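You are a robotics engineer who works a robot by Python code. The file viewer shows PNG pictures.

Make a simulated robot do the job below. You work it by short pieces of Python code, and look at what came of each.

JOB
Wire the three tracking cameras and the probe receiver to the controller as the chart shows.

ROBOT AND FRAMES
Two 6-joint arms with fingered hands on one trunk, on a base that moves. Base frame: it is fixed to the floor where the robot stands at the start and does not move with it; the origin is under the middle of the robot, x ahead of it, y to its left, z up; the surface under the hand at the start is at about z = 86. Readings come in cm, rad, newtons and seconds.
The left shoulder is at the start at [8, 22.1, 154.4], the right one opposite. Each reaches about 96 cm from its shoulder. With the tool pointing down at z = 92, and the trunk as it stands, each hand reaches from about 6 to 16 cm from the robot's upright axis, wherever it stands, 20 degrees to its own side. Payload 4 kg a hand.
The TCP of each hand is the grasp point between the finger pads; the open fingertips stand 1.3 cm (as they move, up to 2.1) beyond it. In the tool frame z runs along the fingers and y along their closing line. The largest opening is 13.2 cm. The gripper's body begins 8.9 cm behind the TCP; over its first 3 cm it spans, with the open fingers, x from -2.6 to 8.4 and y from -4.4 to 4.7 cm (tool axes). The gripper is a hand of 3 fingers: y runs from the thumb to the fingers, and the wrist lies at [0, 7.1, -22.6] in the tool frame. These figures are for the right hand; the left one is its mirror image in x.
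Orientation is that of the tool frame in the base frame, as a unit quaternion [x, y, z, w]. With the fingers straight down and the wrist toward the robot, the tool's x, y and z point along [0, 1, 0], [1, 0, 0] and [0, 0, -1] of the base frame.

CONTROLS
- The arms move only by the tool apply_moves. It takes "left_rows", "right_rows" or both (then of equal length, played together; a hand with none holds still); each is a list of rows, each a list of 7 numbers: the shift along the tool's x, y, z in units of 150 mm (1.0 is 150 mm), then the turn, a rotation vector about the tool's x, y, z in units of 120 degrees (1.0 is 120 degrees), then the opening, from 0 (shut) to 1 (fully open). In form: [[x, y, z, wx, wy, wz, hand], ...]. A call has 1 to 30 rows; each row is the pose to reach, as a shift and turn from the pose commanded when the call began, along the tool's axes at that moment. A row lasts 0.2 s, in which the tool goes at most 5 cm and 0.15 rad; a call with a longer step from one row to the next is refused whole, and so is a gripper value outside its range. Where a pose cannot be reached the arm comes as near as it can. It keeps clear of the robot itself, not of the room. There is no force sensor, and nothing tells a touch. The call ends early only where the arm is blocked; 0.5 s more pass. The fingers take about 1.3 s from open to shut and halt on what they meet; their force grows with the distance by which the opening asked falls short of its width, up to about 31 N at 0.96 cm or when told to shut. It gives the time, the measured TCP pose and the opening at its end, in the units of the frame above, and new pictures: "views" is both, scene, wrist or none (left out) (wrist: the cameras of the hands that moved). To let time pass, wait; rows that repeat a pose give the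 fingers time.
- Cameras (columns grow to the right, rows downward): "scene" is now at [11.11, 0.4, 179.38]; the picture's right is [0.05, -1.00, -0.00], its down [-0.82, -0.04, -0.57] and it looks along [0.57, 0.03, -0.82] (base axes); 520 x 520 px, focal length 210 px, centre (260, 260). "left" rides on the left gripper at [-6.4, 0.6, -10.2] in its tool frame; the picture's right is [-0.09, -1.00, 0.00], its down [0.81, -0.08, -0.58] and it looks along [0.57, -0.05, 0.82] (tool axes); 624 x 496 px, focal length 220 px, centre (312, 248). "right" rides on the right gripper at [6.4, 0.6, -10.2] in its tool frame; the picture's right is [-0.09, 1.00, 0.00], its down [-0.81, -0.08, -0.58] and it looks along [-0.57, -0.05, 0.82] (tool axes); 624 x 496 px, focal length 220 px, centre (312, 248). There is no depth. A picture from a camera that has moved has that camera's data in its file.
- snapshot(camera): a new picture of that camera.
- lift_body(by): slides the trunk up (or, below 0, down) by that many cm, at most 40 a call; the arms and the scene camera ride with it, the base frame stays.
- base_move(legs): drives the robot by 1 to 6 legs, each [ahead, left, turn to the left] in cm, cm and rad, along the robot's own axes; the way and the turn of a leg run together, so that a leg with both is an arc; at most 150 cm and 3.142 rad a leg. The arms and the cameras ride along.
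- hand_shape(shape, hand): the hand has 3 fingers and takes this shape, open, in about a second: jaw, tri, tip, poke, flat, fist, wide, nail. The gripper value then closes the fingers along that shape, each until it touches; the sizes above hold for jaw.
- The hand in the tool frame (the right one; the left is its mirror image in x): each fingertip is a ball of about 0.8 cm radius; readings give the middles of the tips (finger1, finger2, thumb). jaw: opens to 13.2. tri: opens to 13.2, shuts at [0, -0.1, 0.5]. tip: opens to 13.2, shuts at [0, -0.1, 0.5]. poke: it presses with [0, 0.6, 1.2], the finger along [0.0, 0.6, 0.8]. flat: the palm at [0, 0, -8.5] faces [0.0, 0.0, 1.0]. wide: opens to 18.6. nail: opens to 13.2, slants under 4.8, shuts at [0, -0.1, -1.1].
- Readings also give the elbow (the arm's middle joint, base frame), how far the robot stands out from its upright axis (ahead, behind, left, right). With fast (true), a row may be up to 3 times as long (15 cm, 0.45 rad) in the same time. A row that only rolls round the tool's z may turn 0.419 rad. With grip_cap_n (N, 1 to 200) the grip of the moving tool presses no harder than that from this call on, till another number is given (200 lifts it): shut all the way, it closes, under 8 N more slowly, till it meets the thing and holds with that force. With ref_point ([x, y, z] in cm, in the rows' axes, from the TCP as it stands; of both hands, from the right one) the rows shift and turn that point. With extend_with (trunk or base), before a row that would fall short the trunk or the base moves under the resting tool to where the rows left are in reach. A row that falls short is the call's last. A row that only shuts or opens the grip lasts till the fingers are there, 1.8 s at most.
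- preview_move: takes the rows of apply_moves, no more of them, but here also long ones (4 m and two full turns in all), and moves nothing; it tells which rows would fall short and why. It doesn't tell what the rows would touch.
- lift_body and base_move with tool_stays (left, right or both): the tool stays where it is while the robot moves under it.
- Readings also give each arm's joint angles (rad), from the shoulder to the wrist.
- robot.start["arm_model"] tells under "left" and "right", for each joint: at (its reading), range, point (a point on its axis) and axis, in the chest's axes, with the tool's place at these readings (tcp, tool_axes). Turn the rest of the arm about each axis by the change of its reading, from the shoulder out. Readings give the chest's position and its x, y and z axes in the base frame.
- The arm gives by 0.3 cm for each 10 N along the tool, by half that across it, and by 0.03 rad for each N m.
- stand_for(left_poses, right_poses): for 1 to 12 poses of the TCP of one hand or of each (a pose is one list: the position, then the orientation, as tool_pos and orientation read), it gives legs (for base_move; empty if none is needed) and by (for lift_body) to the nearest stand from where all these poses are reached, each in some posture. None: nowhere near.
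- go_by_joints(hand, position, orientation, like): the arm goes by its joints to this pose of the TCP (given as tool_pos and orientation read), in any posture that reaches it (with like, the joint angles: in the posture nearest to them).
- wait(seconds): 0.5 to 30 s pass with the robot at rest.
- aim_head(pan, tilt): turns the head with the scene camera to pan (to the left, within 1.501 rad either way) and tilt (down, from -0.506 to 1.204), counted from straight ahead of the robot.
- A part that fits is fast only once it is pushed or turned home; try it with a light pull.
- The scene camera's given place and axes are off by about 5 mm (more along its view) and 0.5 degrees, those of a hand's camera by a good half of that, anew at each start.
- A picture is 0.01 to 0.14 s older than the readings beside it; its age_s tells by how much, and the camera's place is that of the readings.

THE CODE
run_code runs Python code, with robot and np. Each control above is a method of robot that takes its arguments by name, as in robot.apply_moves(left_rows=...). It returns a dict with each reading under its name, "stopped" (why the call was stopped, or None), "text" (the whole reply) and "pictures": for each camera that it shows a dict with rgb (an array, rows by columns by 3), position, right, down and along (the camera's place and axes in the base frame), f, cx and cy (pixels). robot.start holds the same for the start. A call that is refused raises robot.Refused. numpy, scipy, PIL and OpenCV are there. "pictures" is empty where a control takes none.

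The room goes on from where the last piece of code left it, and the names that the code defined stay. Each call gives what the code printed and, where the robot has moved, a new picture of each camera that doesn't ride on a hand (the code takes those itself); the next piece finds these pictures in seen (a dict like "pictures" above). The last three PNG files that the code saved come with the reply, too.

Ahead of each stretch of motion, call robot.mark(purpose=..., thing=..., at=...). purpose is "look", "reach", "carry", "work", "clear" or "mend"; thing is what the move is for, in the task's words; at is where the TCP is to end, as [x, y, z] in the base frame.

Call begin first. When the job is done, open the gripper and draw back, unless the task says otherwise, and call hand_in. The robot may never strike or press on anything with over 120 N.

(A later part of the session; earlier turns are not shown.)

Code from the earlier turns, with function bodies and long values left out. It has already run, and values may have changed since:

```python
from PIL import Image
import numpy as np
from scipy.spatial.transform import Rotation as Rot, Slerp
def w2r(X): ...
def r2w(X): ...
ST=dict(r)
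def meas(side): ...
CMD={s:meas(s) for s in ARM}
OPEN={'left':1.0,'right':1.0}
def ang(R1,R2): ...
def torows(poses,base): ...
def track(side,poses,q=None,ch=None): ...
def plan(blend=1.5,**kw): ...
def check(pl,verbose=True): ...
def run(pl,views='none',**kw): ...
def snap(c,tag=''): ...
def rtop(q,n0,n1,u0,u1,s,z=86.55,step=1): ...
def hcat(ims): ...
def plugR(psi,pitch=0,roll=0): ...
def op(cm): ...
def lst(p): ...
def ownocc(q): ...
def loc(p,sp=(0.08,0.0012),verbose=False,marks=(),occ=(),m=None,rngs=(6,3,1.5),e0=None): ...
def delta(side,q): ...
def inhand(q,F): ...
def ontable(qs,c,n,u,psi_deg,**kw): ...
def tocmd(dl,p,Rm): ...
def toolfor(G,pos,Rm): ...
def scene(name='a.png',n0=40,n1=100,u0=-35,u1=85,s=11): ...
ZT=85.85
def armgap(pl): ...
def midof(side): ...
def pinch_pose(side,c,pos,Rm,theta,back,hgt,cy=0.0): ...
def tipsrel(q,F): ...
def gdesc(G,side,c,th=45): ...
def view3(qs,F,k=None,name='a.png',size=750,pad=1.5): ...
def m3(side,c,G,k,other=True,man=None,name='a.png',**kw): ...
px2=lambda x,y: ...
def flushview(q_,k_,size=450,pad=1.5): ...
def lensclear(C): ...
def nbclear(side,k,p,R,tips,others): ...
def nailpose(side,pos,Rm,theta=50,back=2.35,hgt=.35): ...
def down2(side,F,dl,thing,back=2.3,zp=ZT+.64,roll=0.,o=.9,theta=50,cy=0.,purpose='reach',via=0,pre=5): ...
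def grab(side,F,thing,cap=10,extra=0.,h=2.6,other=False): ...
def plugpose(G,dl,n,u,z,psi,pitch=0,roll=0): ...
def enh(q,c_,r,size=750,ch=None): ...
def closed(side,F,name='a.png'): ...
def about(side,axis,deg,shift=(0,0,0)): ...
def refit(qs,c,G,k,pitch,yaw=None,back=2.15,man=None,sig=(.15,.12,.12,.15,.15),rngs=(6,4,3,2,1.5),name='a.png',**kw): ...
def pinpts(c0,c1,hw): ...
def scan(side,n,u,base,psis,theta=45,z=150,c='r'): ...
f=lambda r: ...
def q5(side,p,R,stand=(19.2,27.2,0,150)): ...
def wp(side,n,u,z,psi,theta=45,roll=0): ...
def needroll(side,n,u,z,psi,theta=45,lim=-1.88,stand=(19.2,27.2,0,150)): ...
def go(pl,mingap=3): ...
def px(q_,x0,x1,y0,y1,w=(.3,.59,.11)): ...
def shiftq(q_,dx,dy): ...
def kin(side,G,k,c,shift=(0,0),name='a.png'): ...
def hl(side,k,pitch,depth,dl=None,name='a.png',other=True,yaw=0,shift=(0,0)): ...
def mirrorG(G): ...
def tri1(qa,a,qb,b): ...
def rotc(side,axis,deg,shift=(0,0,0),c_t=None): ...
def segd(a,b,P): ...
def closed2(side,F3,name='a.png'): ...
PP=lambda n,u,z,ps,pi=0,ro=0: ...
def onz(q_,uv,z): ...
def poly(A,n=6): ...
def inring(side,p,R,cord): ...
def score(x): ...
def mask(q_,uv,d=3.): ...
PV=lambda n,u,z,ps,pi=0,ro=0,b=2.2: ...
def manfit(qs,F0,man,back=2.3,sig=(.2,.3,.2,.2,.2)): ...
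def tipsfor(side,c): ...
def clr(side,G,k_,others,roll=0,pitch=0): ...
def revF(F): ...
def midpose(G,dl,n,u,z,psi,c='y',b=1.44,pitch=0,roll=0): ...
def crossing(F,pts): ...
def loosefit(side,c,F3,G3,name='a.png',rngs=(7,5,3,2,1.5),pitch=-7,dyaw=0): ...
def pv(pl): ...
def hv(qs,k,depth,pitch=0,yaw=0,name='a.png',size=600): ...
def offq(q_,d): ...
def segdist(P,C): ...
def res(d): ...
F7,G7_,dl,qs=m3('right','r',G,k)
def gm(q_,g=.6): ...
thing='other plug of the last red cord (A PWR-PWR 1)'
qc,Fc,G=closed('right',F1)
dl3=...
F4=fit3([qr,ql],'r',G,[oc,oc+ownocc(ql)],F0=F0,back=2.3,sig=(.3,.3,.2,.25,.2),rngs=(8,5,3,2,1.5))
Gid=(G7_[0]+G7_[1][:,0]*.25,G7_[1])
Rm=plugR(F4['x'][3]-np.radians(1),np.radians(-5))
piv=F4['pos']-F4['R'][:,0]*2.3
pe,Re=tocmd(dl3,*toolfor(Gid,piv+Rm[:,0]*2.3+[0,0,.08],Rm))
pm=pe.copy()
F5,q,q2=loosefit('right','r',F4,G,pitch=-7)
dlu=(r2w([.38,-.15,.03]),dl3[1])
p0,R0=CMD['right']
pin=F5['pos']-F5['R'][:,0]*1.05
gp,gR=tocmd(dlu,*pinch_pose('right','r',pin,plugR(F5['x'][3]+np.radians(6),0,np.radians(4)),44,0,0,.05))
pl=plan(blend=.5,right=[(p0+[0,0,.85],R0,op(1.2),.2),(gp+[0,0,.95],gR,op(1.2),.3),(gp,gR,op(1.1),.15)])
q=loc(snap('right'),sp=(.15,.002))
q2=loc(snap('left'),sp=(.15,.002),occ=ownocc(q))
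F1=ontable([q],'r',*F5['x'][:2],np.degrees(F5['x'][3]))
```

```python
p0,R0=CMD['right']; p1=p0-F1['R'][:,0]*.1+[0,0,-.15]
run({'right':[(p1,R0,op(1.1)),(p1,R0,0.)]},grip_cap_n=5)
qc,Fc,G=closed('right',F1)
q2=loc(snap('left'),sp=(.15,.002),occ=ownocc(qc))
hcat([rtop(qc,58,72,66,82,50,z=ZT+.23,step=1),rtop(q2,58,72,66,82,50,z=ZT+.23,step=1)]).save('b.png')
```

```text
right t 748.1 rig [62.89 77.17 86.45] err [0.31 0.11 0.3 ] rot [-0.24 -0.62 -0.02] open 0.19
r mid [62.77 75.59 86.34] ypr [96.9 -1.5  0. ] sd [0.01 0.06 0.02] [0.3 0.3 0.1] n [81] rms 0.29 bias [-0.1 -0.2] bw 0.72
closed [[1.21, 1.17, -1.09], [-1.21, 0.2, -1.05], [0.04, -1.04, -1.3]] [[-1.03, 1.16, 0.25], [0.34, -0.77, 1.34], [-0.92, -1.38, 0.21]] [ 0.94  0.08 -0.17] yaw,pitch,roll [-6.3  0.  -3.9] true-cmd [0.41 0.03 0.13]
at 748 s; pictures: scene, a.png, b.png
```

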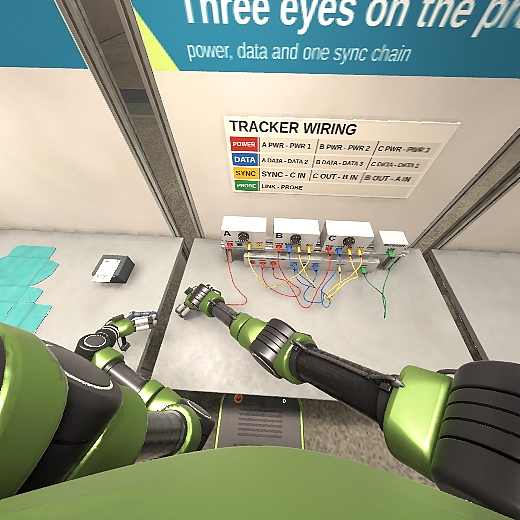

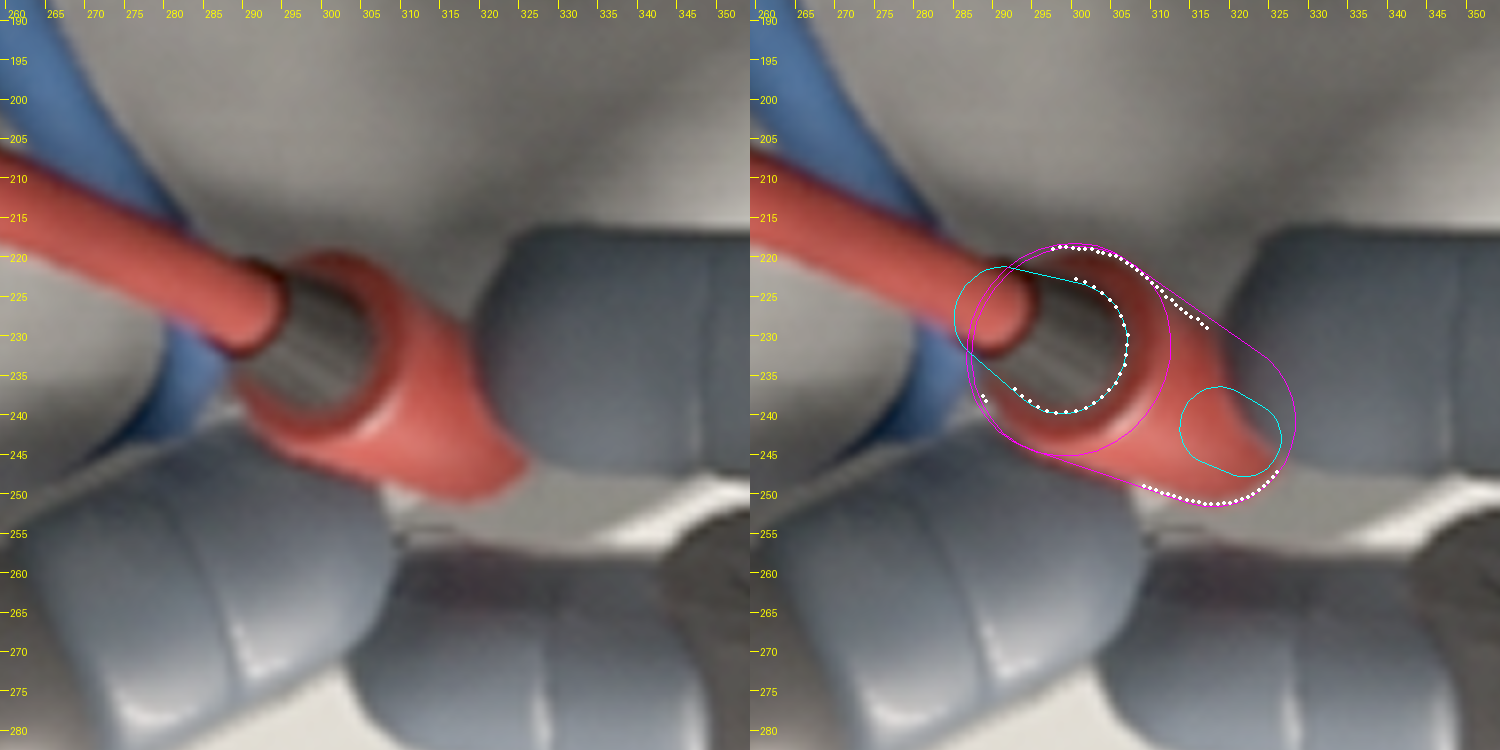

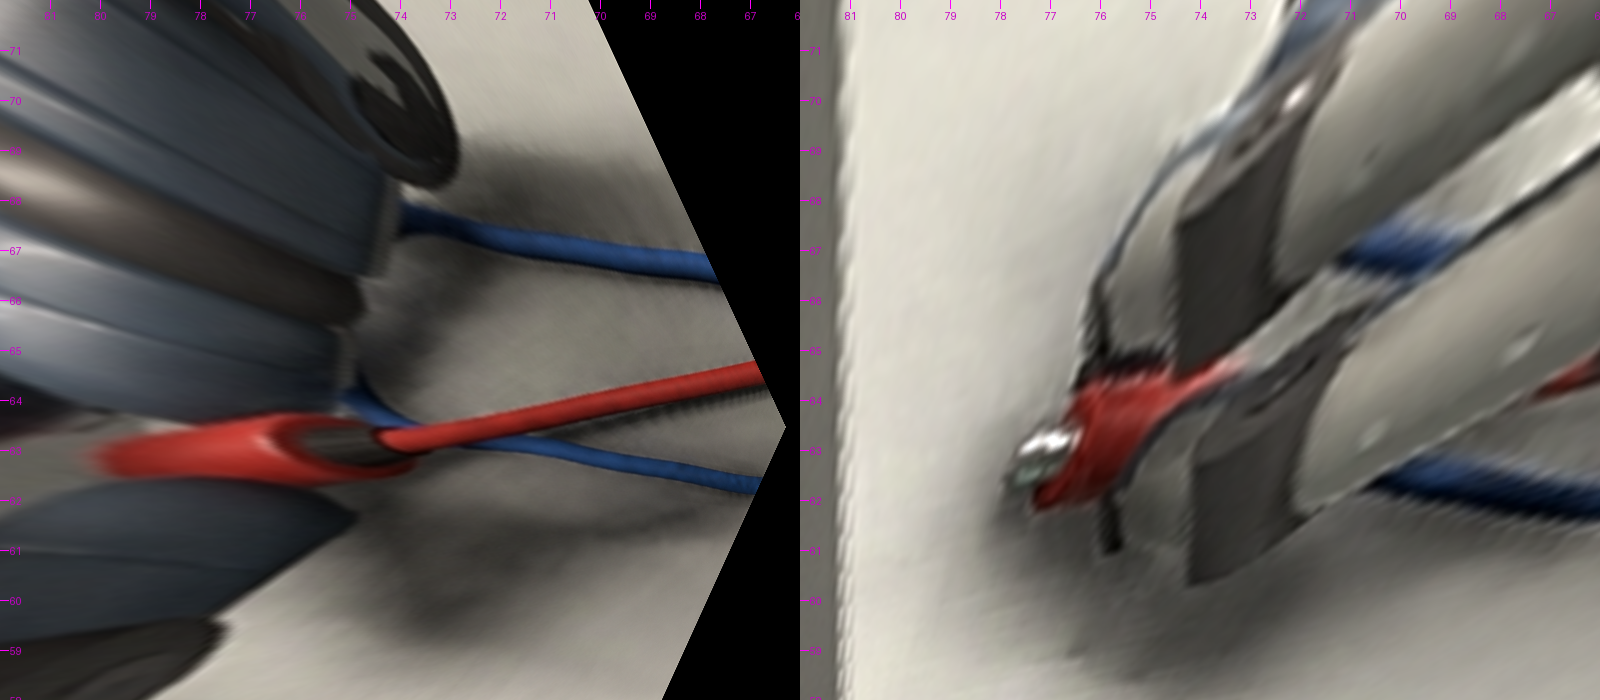

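```python
dlu=(r2w([.35,-.12,.03]),dl3[1]); p0,R0=CMD['right']
w=[(p0+[0,0,1.15],R0,0.,.3),(*midpose(G,dlu,65.5,75.6,ZT+1.6,96,'r',b=2.7),0.,.5),(*midpose(G,dlu,65.5,75.6,ZT+1.3,96,'r',b=2.7),0.,.3)]
pl=plan(blend=.6,right=w); ok=check(pl); g=armgap(pl); print(ok,g,len(pl['right']),pv(pl))
if ok and g>3:
    robot.mark(purpose='carry',thing=thing+': onto the blue cord for a deeper grip',at=lst(w[-1][0]))
    r=run(pl,grip_cap_n=7)
    F3,G3,dl3,qs=m3('right','r',G,None,back=1.)
    hcat([rtop(q_,58,72,66,82,50,z=ZT+.23,step=1) for q_ in qs]).save('b.png')
    print(w2r(F3['pos']-F3['R'][:,0]*2.7).round(2),w2r(F3['pos']).round(2))
```

```text
right rows 4 min margin [0.94 1.39 0.29 2.64 1.39 1.44] max step 0.17 end q [-0.9   0.77  0.    0.33 -0.22 -0.43 -1.51]
True 5.4 4 every row is in reach
right t 749.9 rig [65.3  78.5  87.11] err [0.04 0.04 0.01] rot [-0.2  -0.29 -0.6 ] open 0.0
pivot shift [ 0.02  0.26 -0.12] yaw,pitch [94.2  1.6] tip sd [0.01  0.047 0.017] n [98, 13] rms 0.25
front face from pinch [ 1.19 -0.02 -0.25] yaw,pitch,roll [-7.8  2.  -3.8] tips rel [[-1.25, 1.26, 0.36], [0.15, -0.7, 1.42], [-1.06, -1.21, 0.39]]
true-cmd [ 0.23 -0.18 -0.14] tips [[1.21, 1.23, -1.03], [-1.21, 0.2, -1.05], [0.02, -0.88, -1.29]]
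[65.35 75.8  86.82] [65.15 78.49 86.9 ]
at 750 s; pictures: scene, a.png, b.png
```

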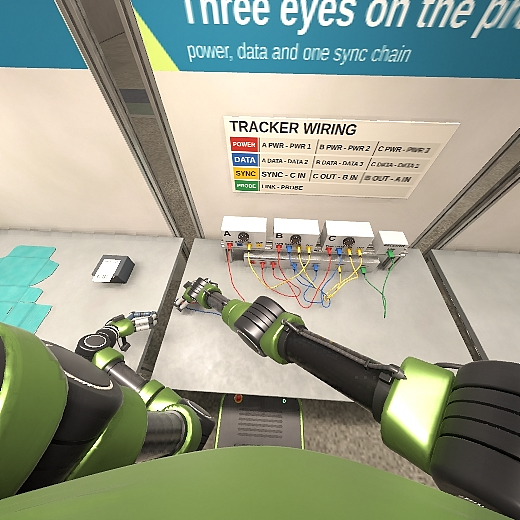

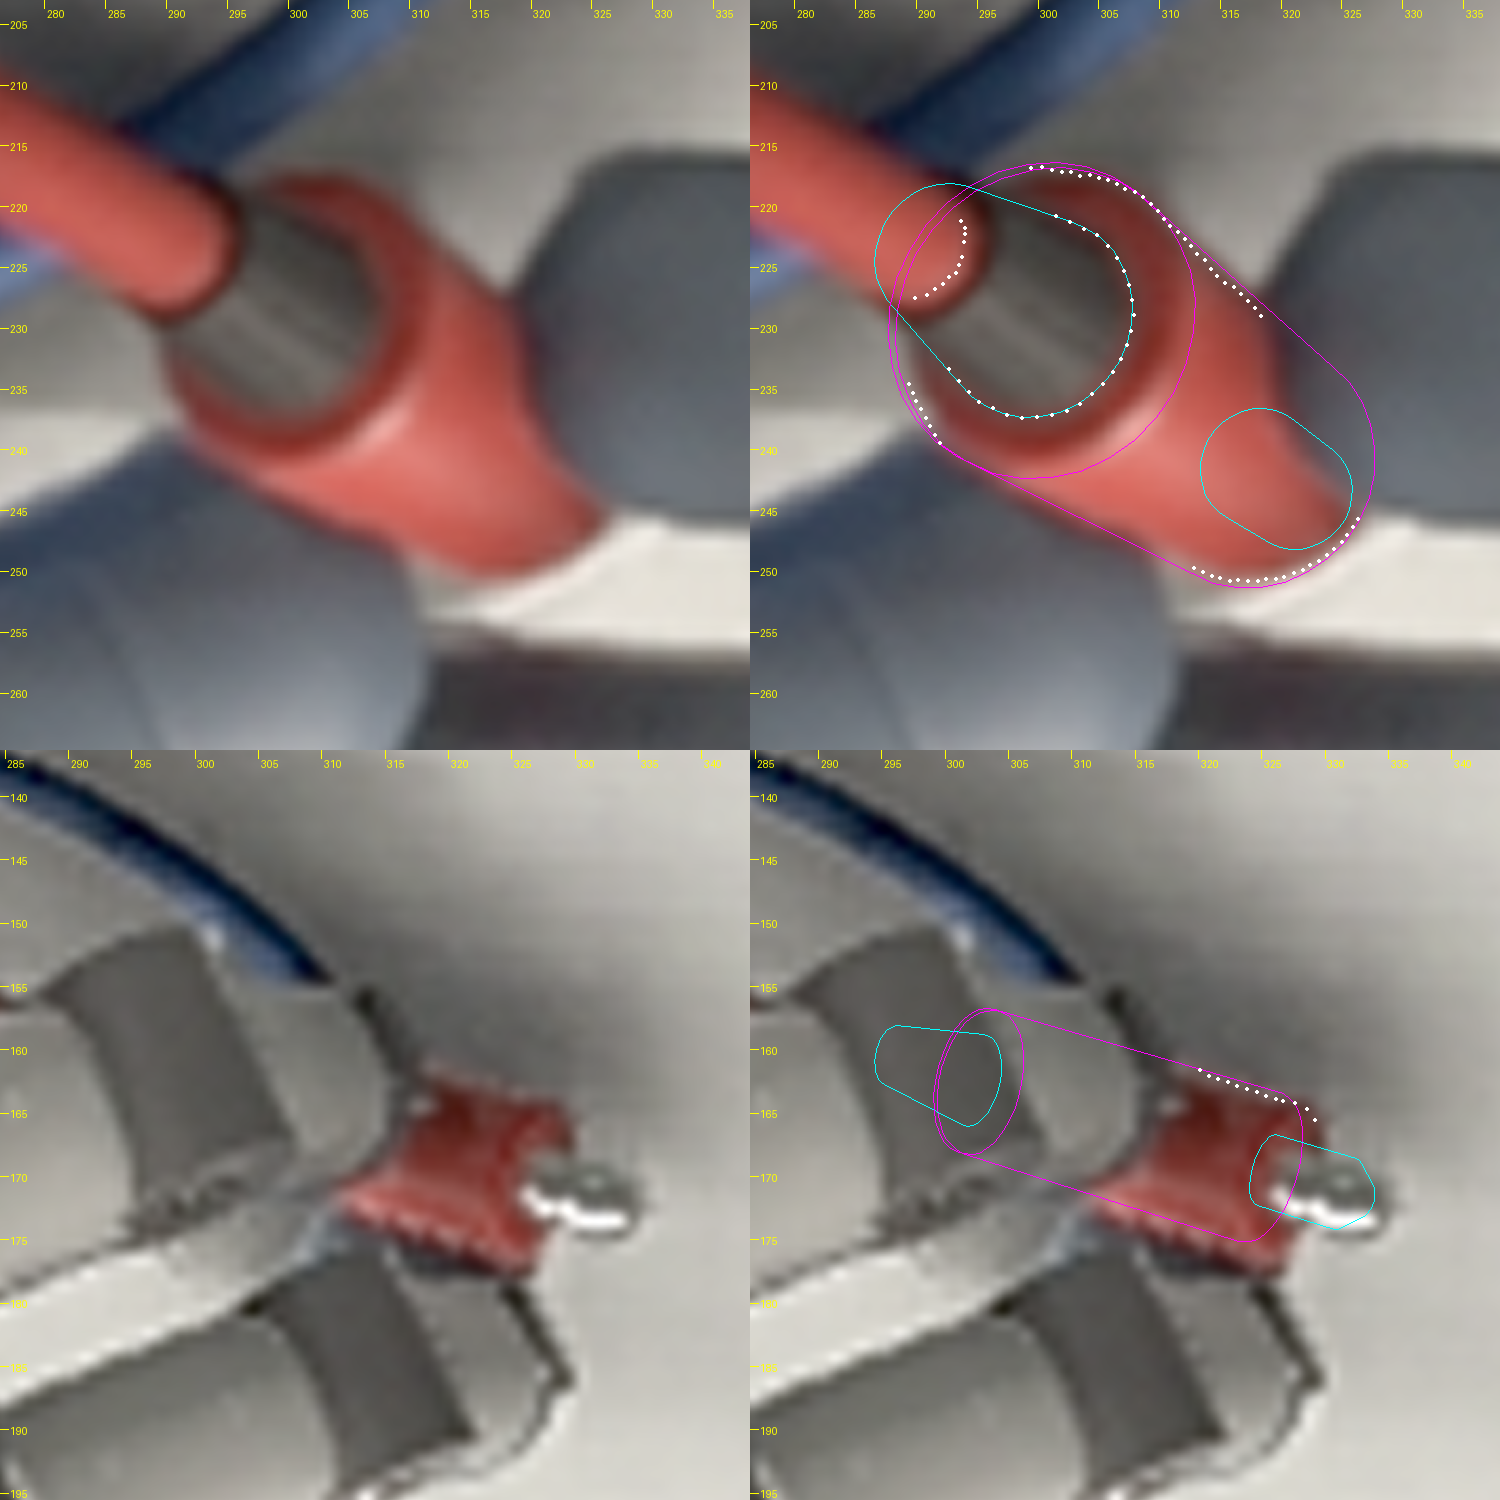

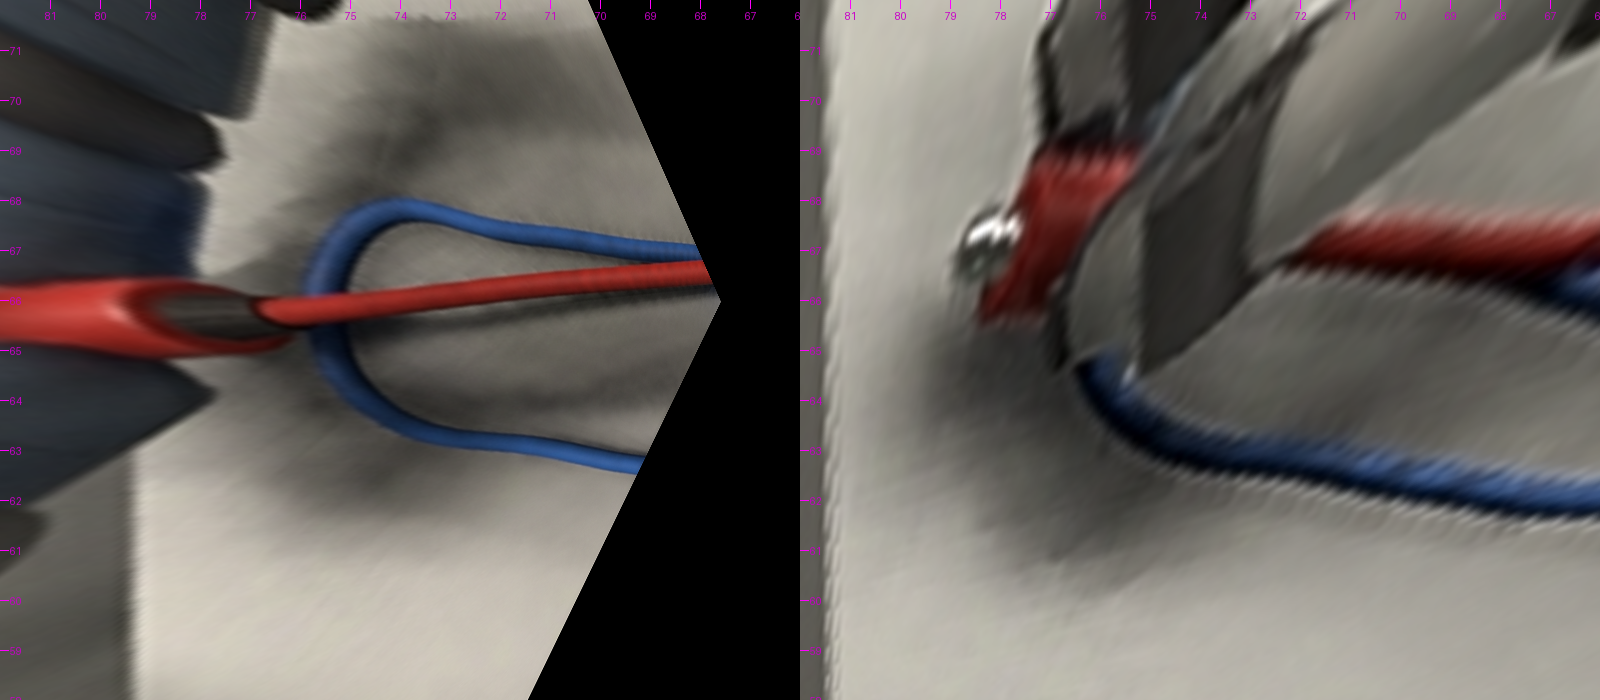

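```python
p0,R0=CMD['right']; ax=F3['R'][:,0].copy(); ax[2]=0; ay=F3['R'][:,1]
c0=p0+R0@(G3[0]-G3[1][:,0]*2.55); Rt=Rot.from_rotvec(ay*np.radians(7)).as_matrix()
p1=c0+Rt@(p0-c0)+[0,0,-.1]; R1=Rt@R0
p2=p1-ax*.95+[0,0,-.08]
run({'right':[(p1,R1,0.),(p1,R1,op(1.15)),(p1,R1,op(1.15)),((p1+p2)/2,R1,op(1.15)),(p2,R1,op(1.15))]})
F3s=dict(F3); F3s['pos']=F3['pos']+[0,0,.05]
F4,q,q2=loosefit('right','r',F3s,G3,pitch=-8)
```

```text
right t 750.9 rig [65.16 78.5  87.06] err [-0.17  0.99  0.42] rot [ 5.61  0.1  -0.19] open 0.0
pivot shift [-0.13  0.07  0.1 ] yaw,pitch [94.9  0.8] tip sd [0.006 0.044 0.017] n [100, 12] rms 0.22
[[-1.25, 1.25, 0.36], [0.15, -0.72, 1.4], [-1.08, -1.22, 0.38]] [[1.21, 1.23, -1.03], [-1.21, 0.2, -1.05], [0.02, -0.88, -1.29]] [65.19 76.27 86.98] true-cmd [0.02 0.83 0.44] front face from pinch [ 1.2  -0.01 -0.24] yaw,pitch,roll [-7.5  2.3 -3.8]
at 751 s; pictures: scene, a.png
```

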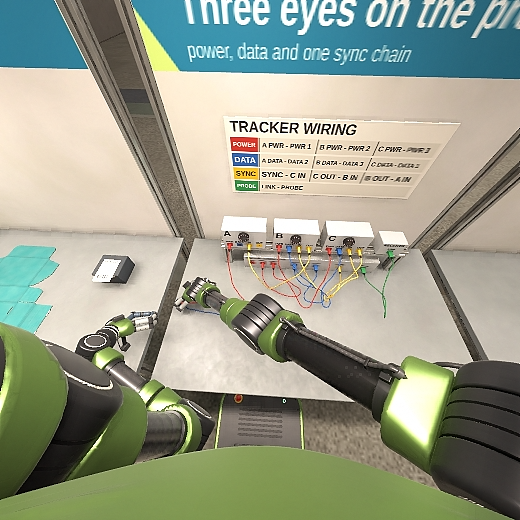

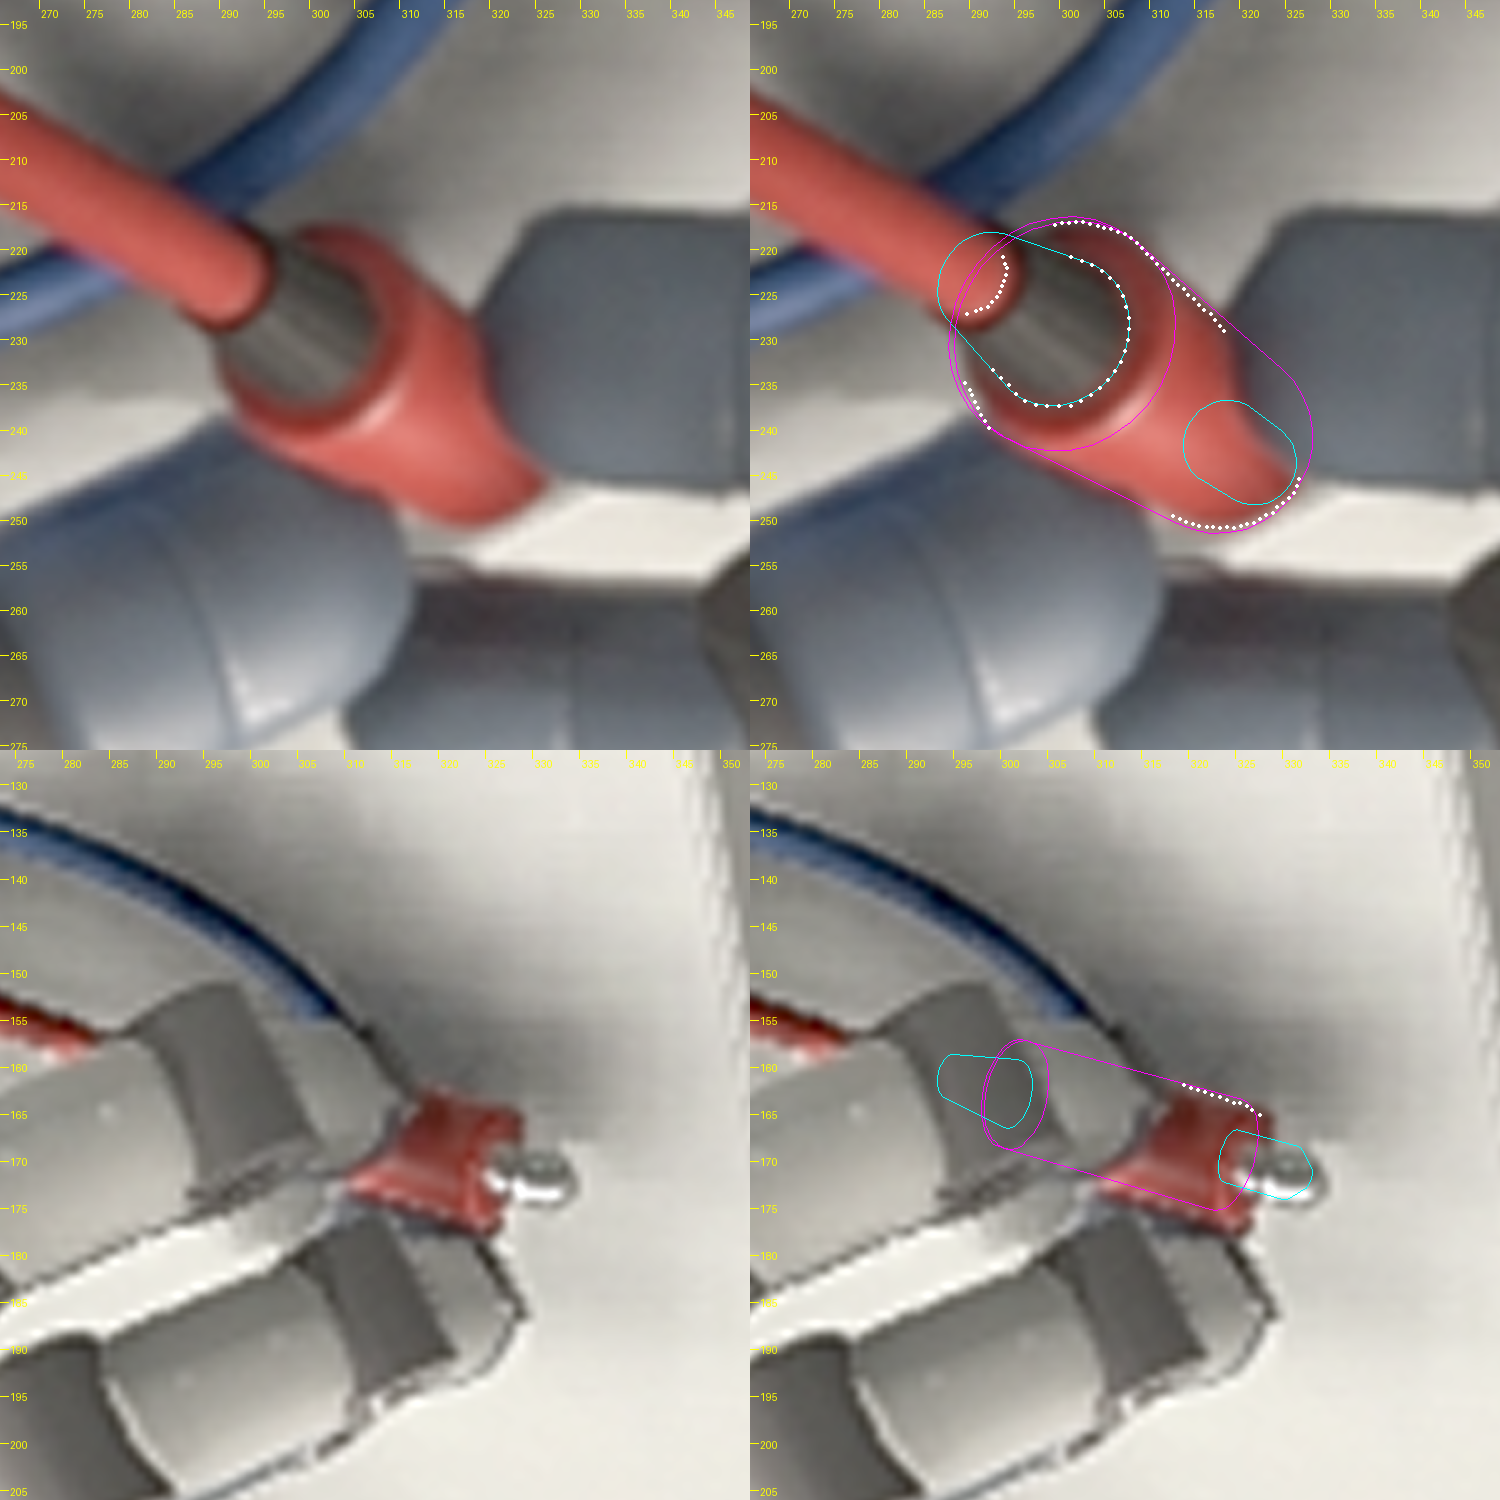

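```python
print(ST['right_joint angles'], ST.get('text','')[:600])
pm,Rm_=meas('right'); CMD['right']=(pm-r2w([.04,.04,.01]),Rot.from_rotvec(-r2w(np.radians([-.2,-.29,-.5]))).as_matrix()@Rm_); OPEN['right']=0.
print(w2r(CMD['right'][0]-p0).round(2),np.degrees(ang(CMD['right'][1],R0)))
for rows in ([(p1,R1,0.)],[(p0+[0,0,-.12],R0,0.)],[(p0+[0,0,-.12]-ax*1,R0,0.)],[(p2,R1,0.)]):
    print(robot.preview_move(right_rows=torows(rows,CMD['right']))['text'][:400]); print(track('right',rows))
```

```text
[-0.909, 0.815, 0.0, 0.244, -0.29, -0.415, -1.452] time_s: 0.9
left_tool_pos: [72.97, 22.12, 101.46]
left_orientation: [0.685, 0.685, 0.175, 0.175]
left_opening: 13.16
left_shape: jaw
left_fingertips: [[-1.23, 7.4, 0.43], [1.15, 7.42, 0.53], [0.04, -7.57, 0.4]]
left_joint angles: [0.0, 0.641, 0.0, 0.988, 0.0, -1.826, 0.0]
left_elbow: [33.48, 21.91, 126.72]
right_tool_pos: [64.86, -21.2, 98.62]
right_orientation: [0.707, 0.707, -0.001, -0.002]
right_opening: 13.17
right_shape: nail
right_fingertips: [[1.19, 7.46, 0.48], [-1.13, 7.45, 0.55], [-0.01, -7.49, 0.43]]
right_joint angles: [-0.014, 0.88, 0.0, 0.442, 0.01, -2.019, 0.014]
right_elbow: [3
[-0.14  0.01 -0.05] 1.2147232799213707
right hand would fall short: row 1 (row 1: the arm is stretched; short by 0.4 cm and 0.087 rad; the last pose is in reach with the trunk moved by -15.0 cm; with extend_with the robot looks for a place from which the rows are in reach)
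right fingertips at the last pose, as now bent (base frame): [[81.0, 58.8, 87.3], [83.2, 59.9, 88.3], [83.4, 58.5, 87.4]]
[None]
every row is in reach
right fingertips at the last pose, as now bent (base frame): [[81.0, 58.7, 87.4], [83.1, 59.7, 88.6], [83.4, 58.4, 87.6]]
[array([-0.9  ,  0.801,  0.   ,  0.255, -0.242, -0.391, -1.489])]
every row is in reach
right fingertips at the last pose, as now bent (base frame): [[80.8, 57.8, 87.4], [83.0, 58.7, 88.6], [83.2, 57.5, 87.6]]
[array([-0.888,  0.692,  0.   ,  0.47 , -0.178, -0.493, -1.565])]
every row is in reach
right fingertips at the last pose, as now bent (base frame): [[80.8, 57.9, 87.2], [83.0, 59.0, 88.2], [83.3, 57.6, 87.4]]
[None]
at 751 s; pictures: scene
```

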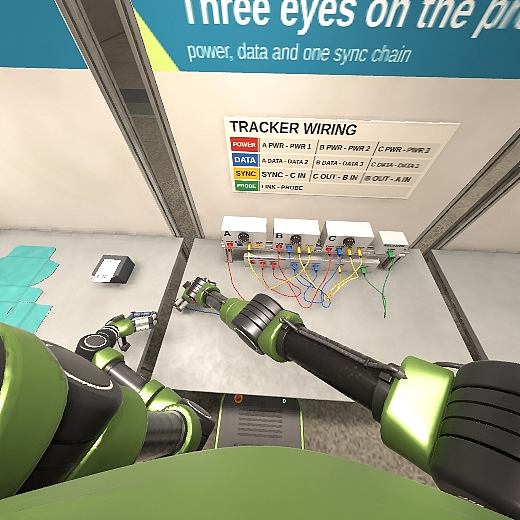

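```python
p1=p0+[0,0,-.12]-ax*.08; p2=p1-ax*.9+[0,0,-.15]
rows=[(p1,R0,0.),(p1,R0,op(1.15)),(p1,R0,op(1.15)),((p1+p2)/2,R0,op(1.15)),(p2,R0,op(1.15))]
print(pv({'right':rows}))
r=run({'right':rows}); print(r['text'][:200])
F4,q,q2=loosefit('right','r',F3s,G3,pitch=-8)
```

```text
every row is in reach
right t 753.7 rig [65.44 77.43 87.02] err [ 0.11 -0.05  0.19] rot [-0.17 -0.09 -0.24] open 1.19
time_s: 753.7
left_tool_pos: [75.79, 66.82, 94.92]
left_orientation: [0.864, -0.193, 0.362, 0.292]
left_opening: 1.54
left_shape: nail
left_fingertips: [[-1.13, 1.56, -1.07], [1.16, 1.51, -1.12], [0.0
pivot shift [ 0.01  0.11 -0.17] yaw,pitch [93.2 -7. ] tip sd [0.006 0.042 0.017] n [97, 43] rms 0.35
[[-2.69, 1.42, 0.65], [-1.28, 0.44, 2.23], [-2.51, -1.71, 0.13]] [[1.13, 1.43, -1.12], [-1.2, 1.4, -1.1], [0.1, -1.52, -1.16]] [65.33 76.31 86.71] true-cmd [ 0.24 -0.43  0.14] front face from pinch [ 2.49 -0.33 -0.71] yaw,pitch,roll [-9.8 -6.8 -3.9]
at 754 s; pictures: scene, a.png
```

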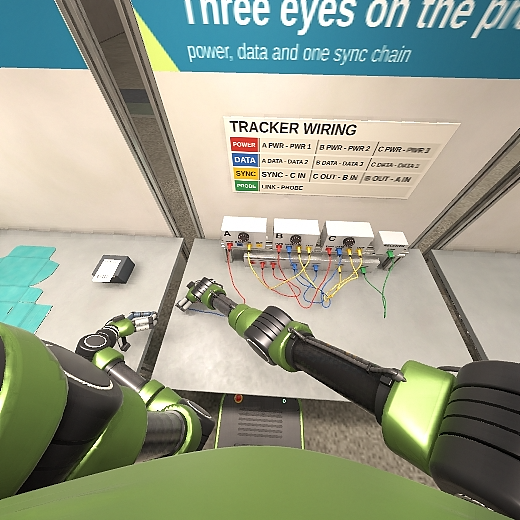

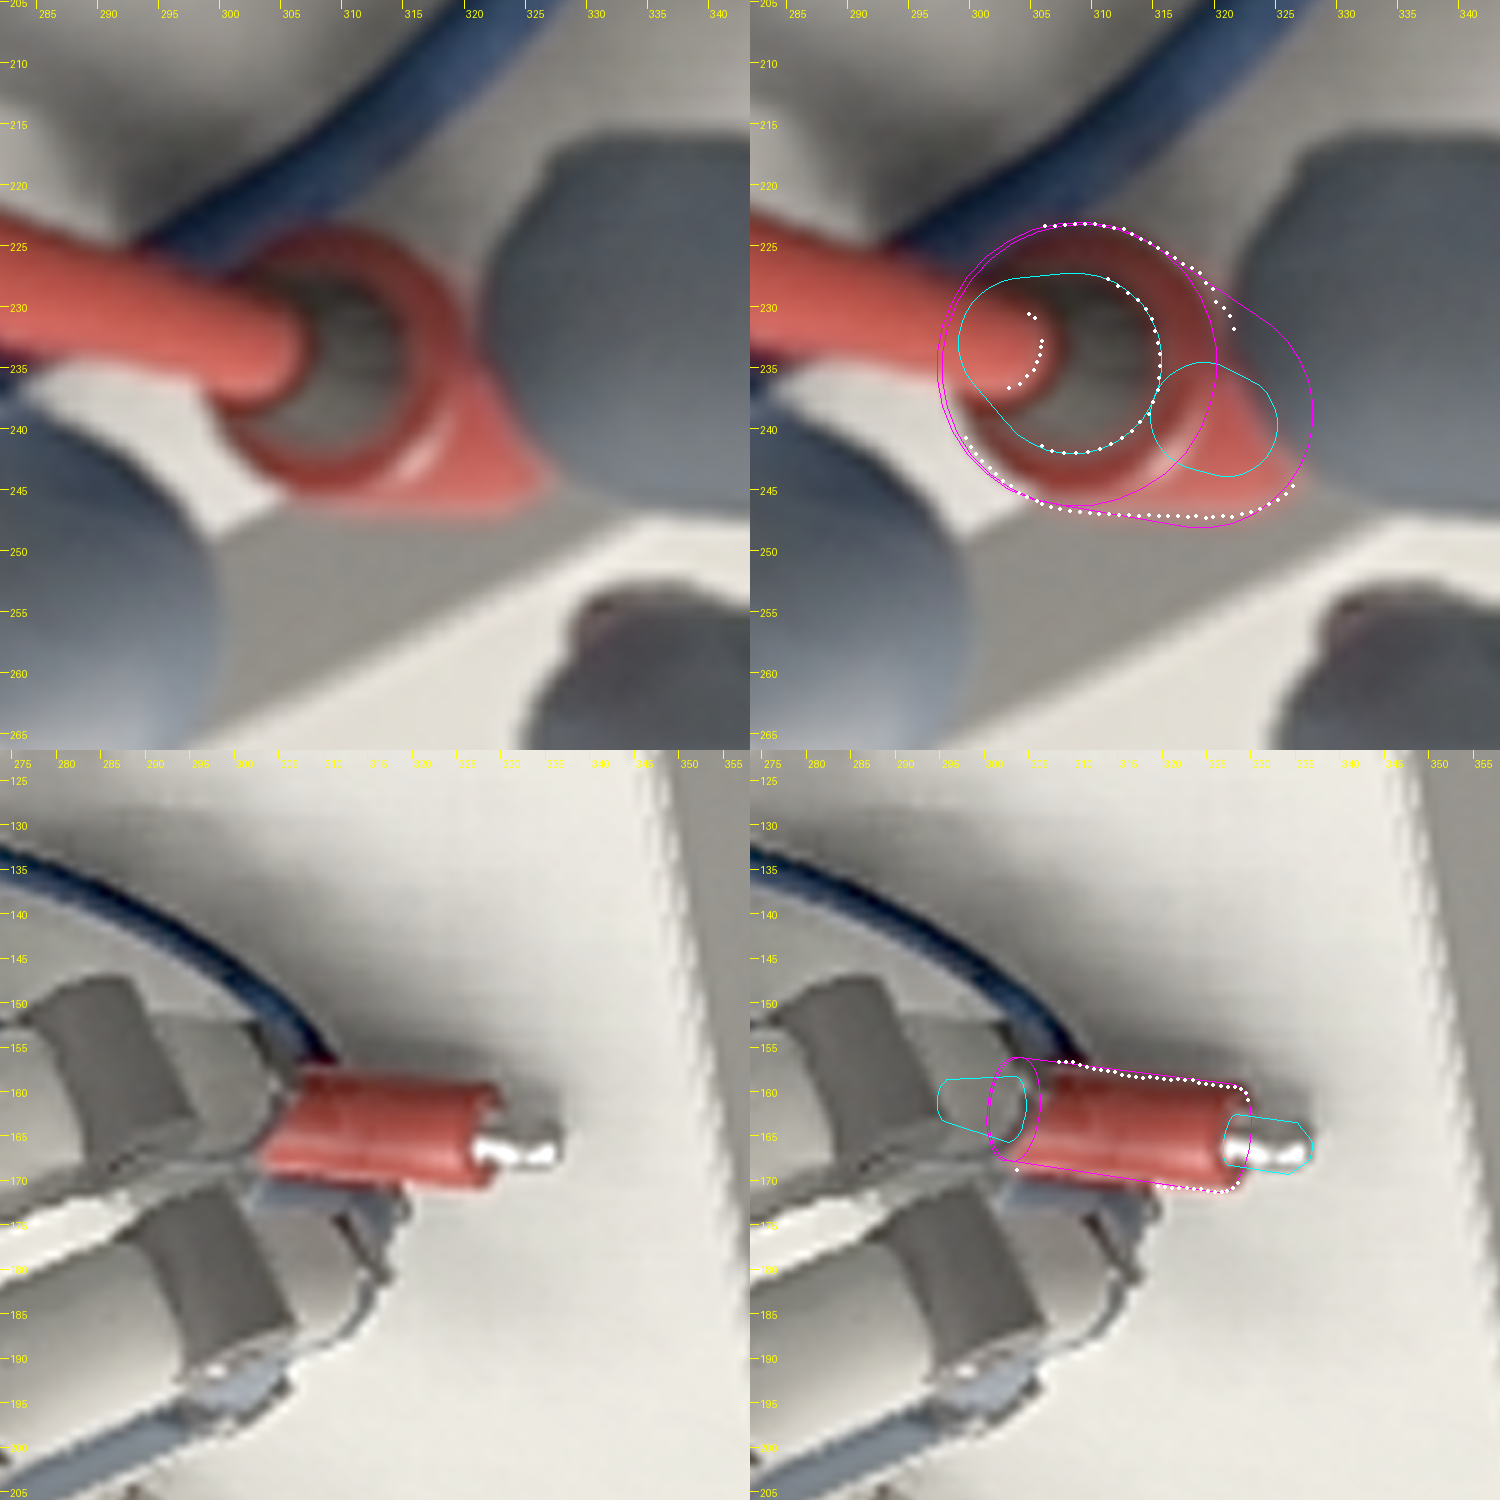

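```python
p0,R0=CMD['right']; ax=F4['R'][:,0].copy(); ax[2]=0; c0=p0+R0@midof('right')
Rt=Rot.from_rotvec(ax*np.radians(-3.5)).as_matrix()
p1=c0+Rt@(p0-c0)+ax*.33+F4['R'][:,1]*.05; R1=Rt@R0
rows=[(p1+[0,0,-.1],R1,op(1.15)),(p1+[0,0,-.44],R1,op(1.15)),(p1+[0,0,-.44],R1,op(1.15))]
print(track('right',rows),pv({'right':rows}))
if all(x is not None for x in track('right',rows)):
    r=run({'right':rows}); F5,q,q2=loosefit('right','r',F4,G3,pitch=-8)
```

```text
[array([-0.908,  0.669,  0.   ,  0.5  , -0.296, -0.468, -1.47 ]), array([-0.908,  0.686,  0.   ,  0.456, -0.312, -0.443, -1.452]), array([-0.908,  0.686,  0.   ,  0.456, -0.312, -0.443, -1.452])] every row is in reach
right t 755.0 rig [65.47 77.52 86.71] err [ 0.2  -0.28  0.31] rot [-0.27 -0.18 -0.55] open 1.17
pivot shift [-0.08  0.16  0.  ] yaw,pitch [93.4 -4.5] tip sd [0.006 0.038 0.016] n [107, 47] rms 0.43
[[-2.56, 1.51, 0.27], [-1.09, 0.61, 1.83], [-2.47, -1.56, 0.2]] [[1.13, 1.43, -1.12], [-1.2, 1.4, -1.1], [-0.04, -1.36, -1.34]] [65.25 76.47 86.72] true-cmd [ 0.15 -0.54  0.27] front face from pinch [ 2.44 -0.33 -0.29] yaw,pitch,roll [-8.8 -4.4 -3.9]
at 755 s; pictures: scene, a.png
```

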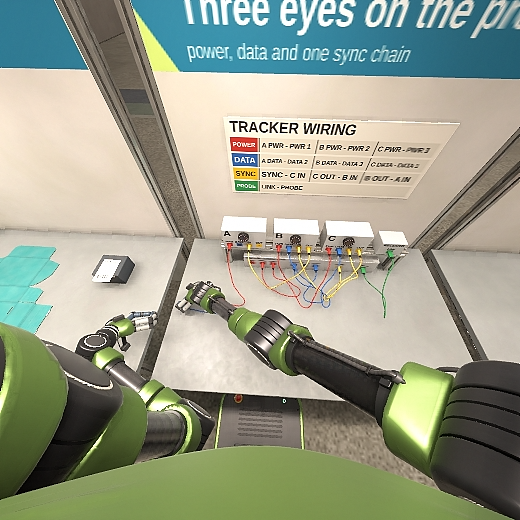

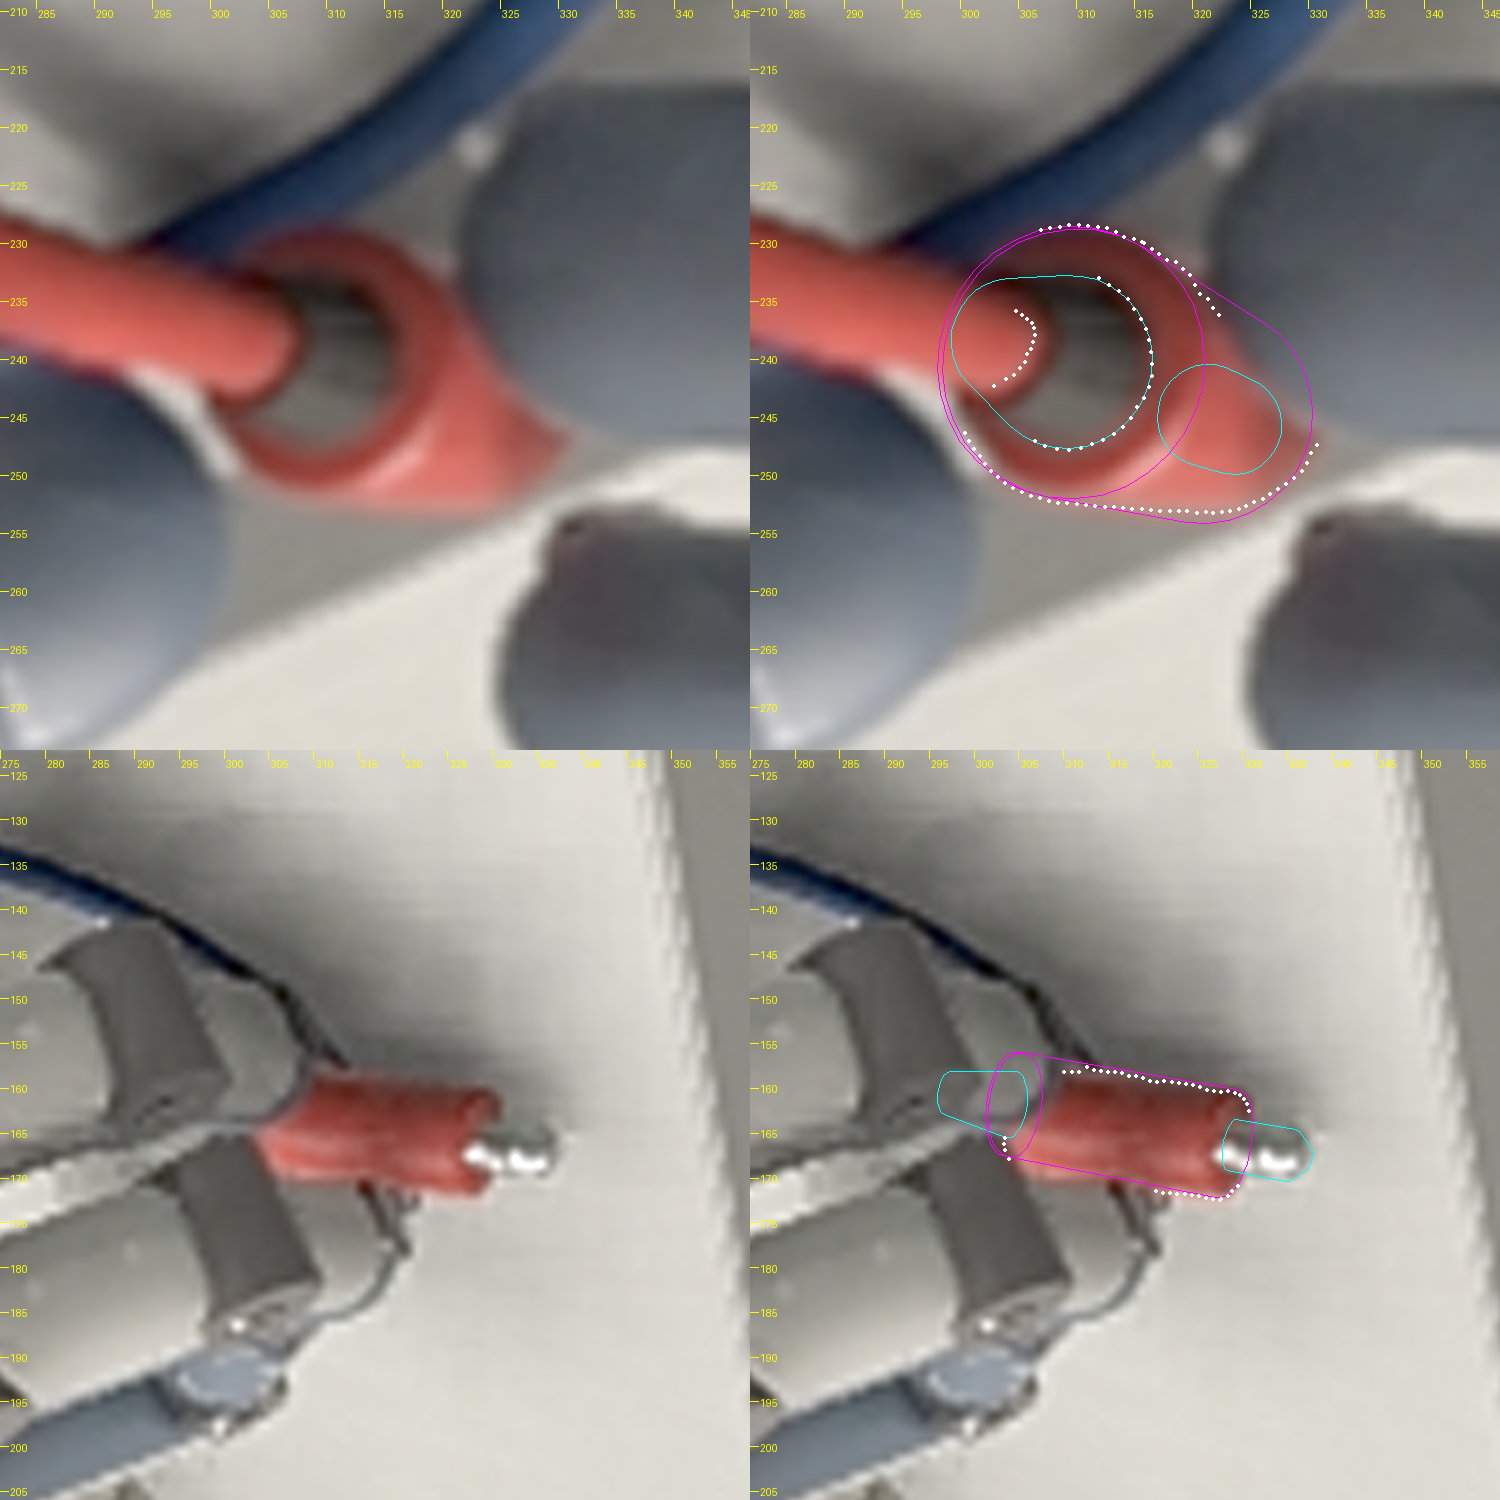

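```python
p0,R0=CMD['right']; p1=p0+ax*.12+[0,0,-.1]
rows=[(p1,R0,op(1.15)),(p1,R0,0.)]; print(track('right',rows)[0])
run({'right':rows},grip_cap_n=6)
q=loc(snap('right'),sp=(.15,.002)); G4_=inhand(q,F5)
F6,G6_,dl6,qs=m3('right','r',G4_,None,back=2.3,sig=(.25,.25,.15,.2,.2),rngs=(7,5,3,2,1.5))
for roll in (-30,-20,-10,0,10):
    print(roll,clr('right',G6_,'PWR 1',['PWR 2'],roll))
```

```text
[-0.91   0.719  0.     0.383 -0.342 -0.407 -1.418]
right t 756.5 rig [65.58 77.63 86.52] err [ 0.31 -0.29  0.22] rot [-0.2  -0.26 -0.59] open 0.31
pivot shift [ 0.18  0.12 -0.  ] yaw,pitch [94.3 -6.5] tip sd [0.007 0.037 0.014] n [85, 44] rms 0.32
front face from pinch [ 2.23 -0.27 -0.25] yaw,pitch,roll [-8.  -6.3 -0.4] tips rel [[-2.42, 1.36, 0.09], [-1.17, -0.61, 1.32], [-2.29, -1.36, 0.16]]
true-cmd [ 0.32 -0.34  0.25] tips [[1.18, 1.24, -1.16], [-1.19, 0.08, -1.08], [0.0, -1.17, -1.38]]
-30 ({'PWR 2': [1.92, 2.09]}, 0.29, 11.39)
-20 ({'PWR 2': [1.46, 1.46]}, 0.29, 10.63)
-10 ({'PWR 2': [0.87, 0.72]}, 0.29, 10.11)
0 ({'PWR 2': [0.33, -0.0]}, 0.29, 9.86)
10 ({'PWR 2': [0.03, -0.8]}, 0.29, 9.78)
at 756 s; pictures: scene, a.png
```

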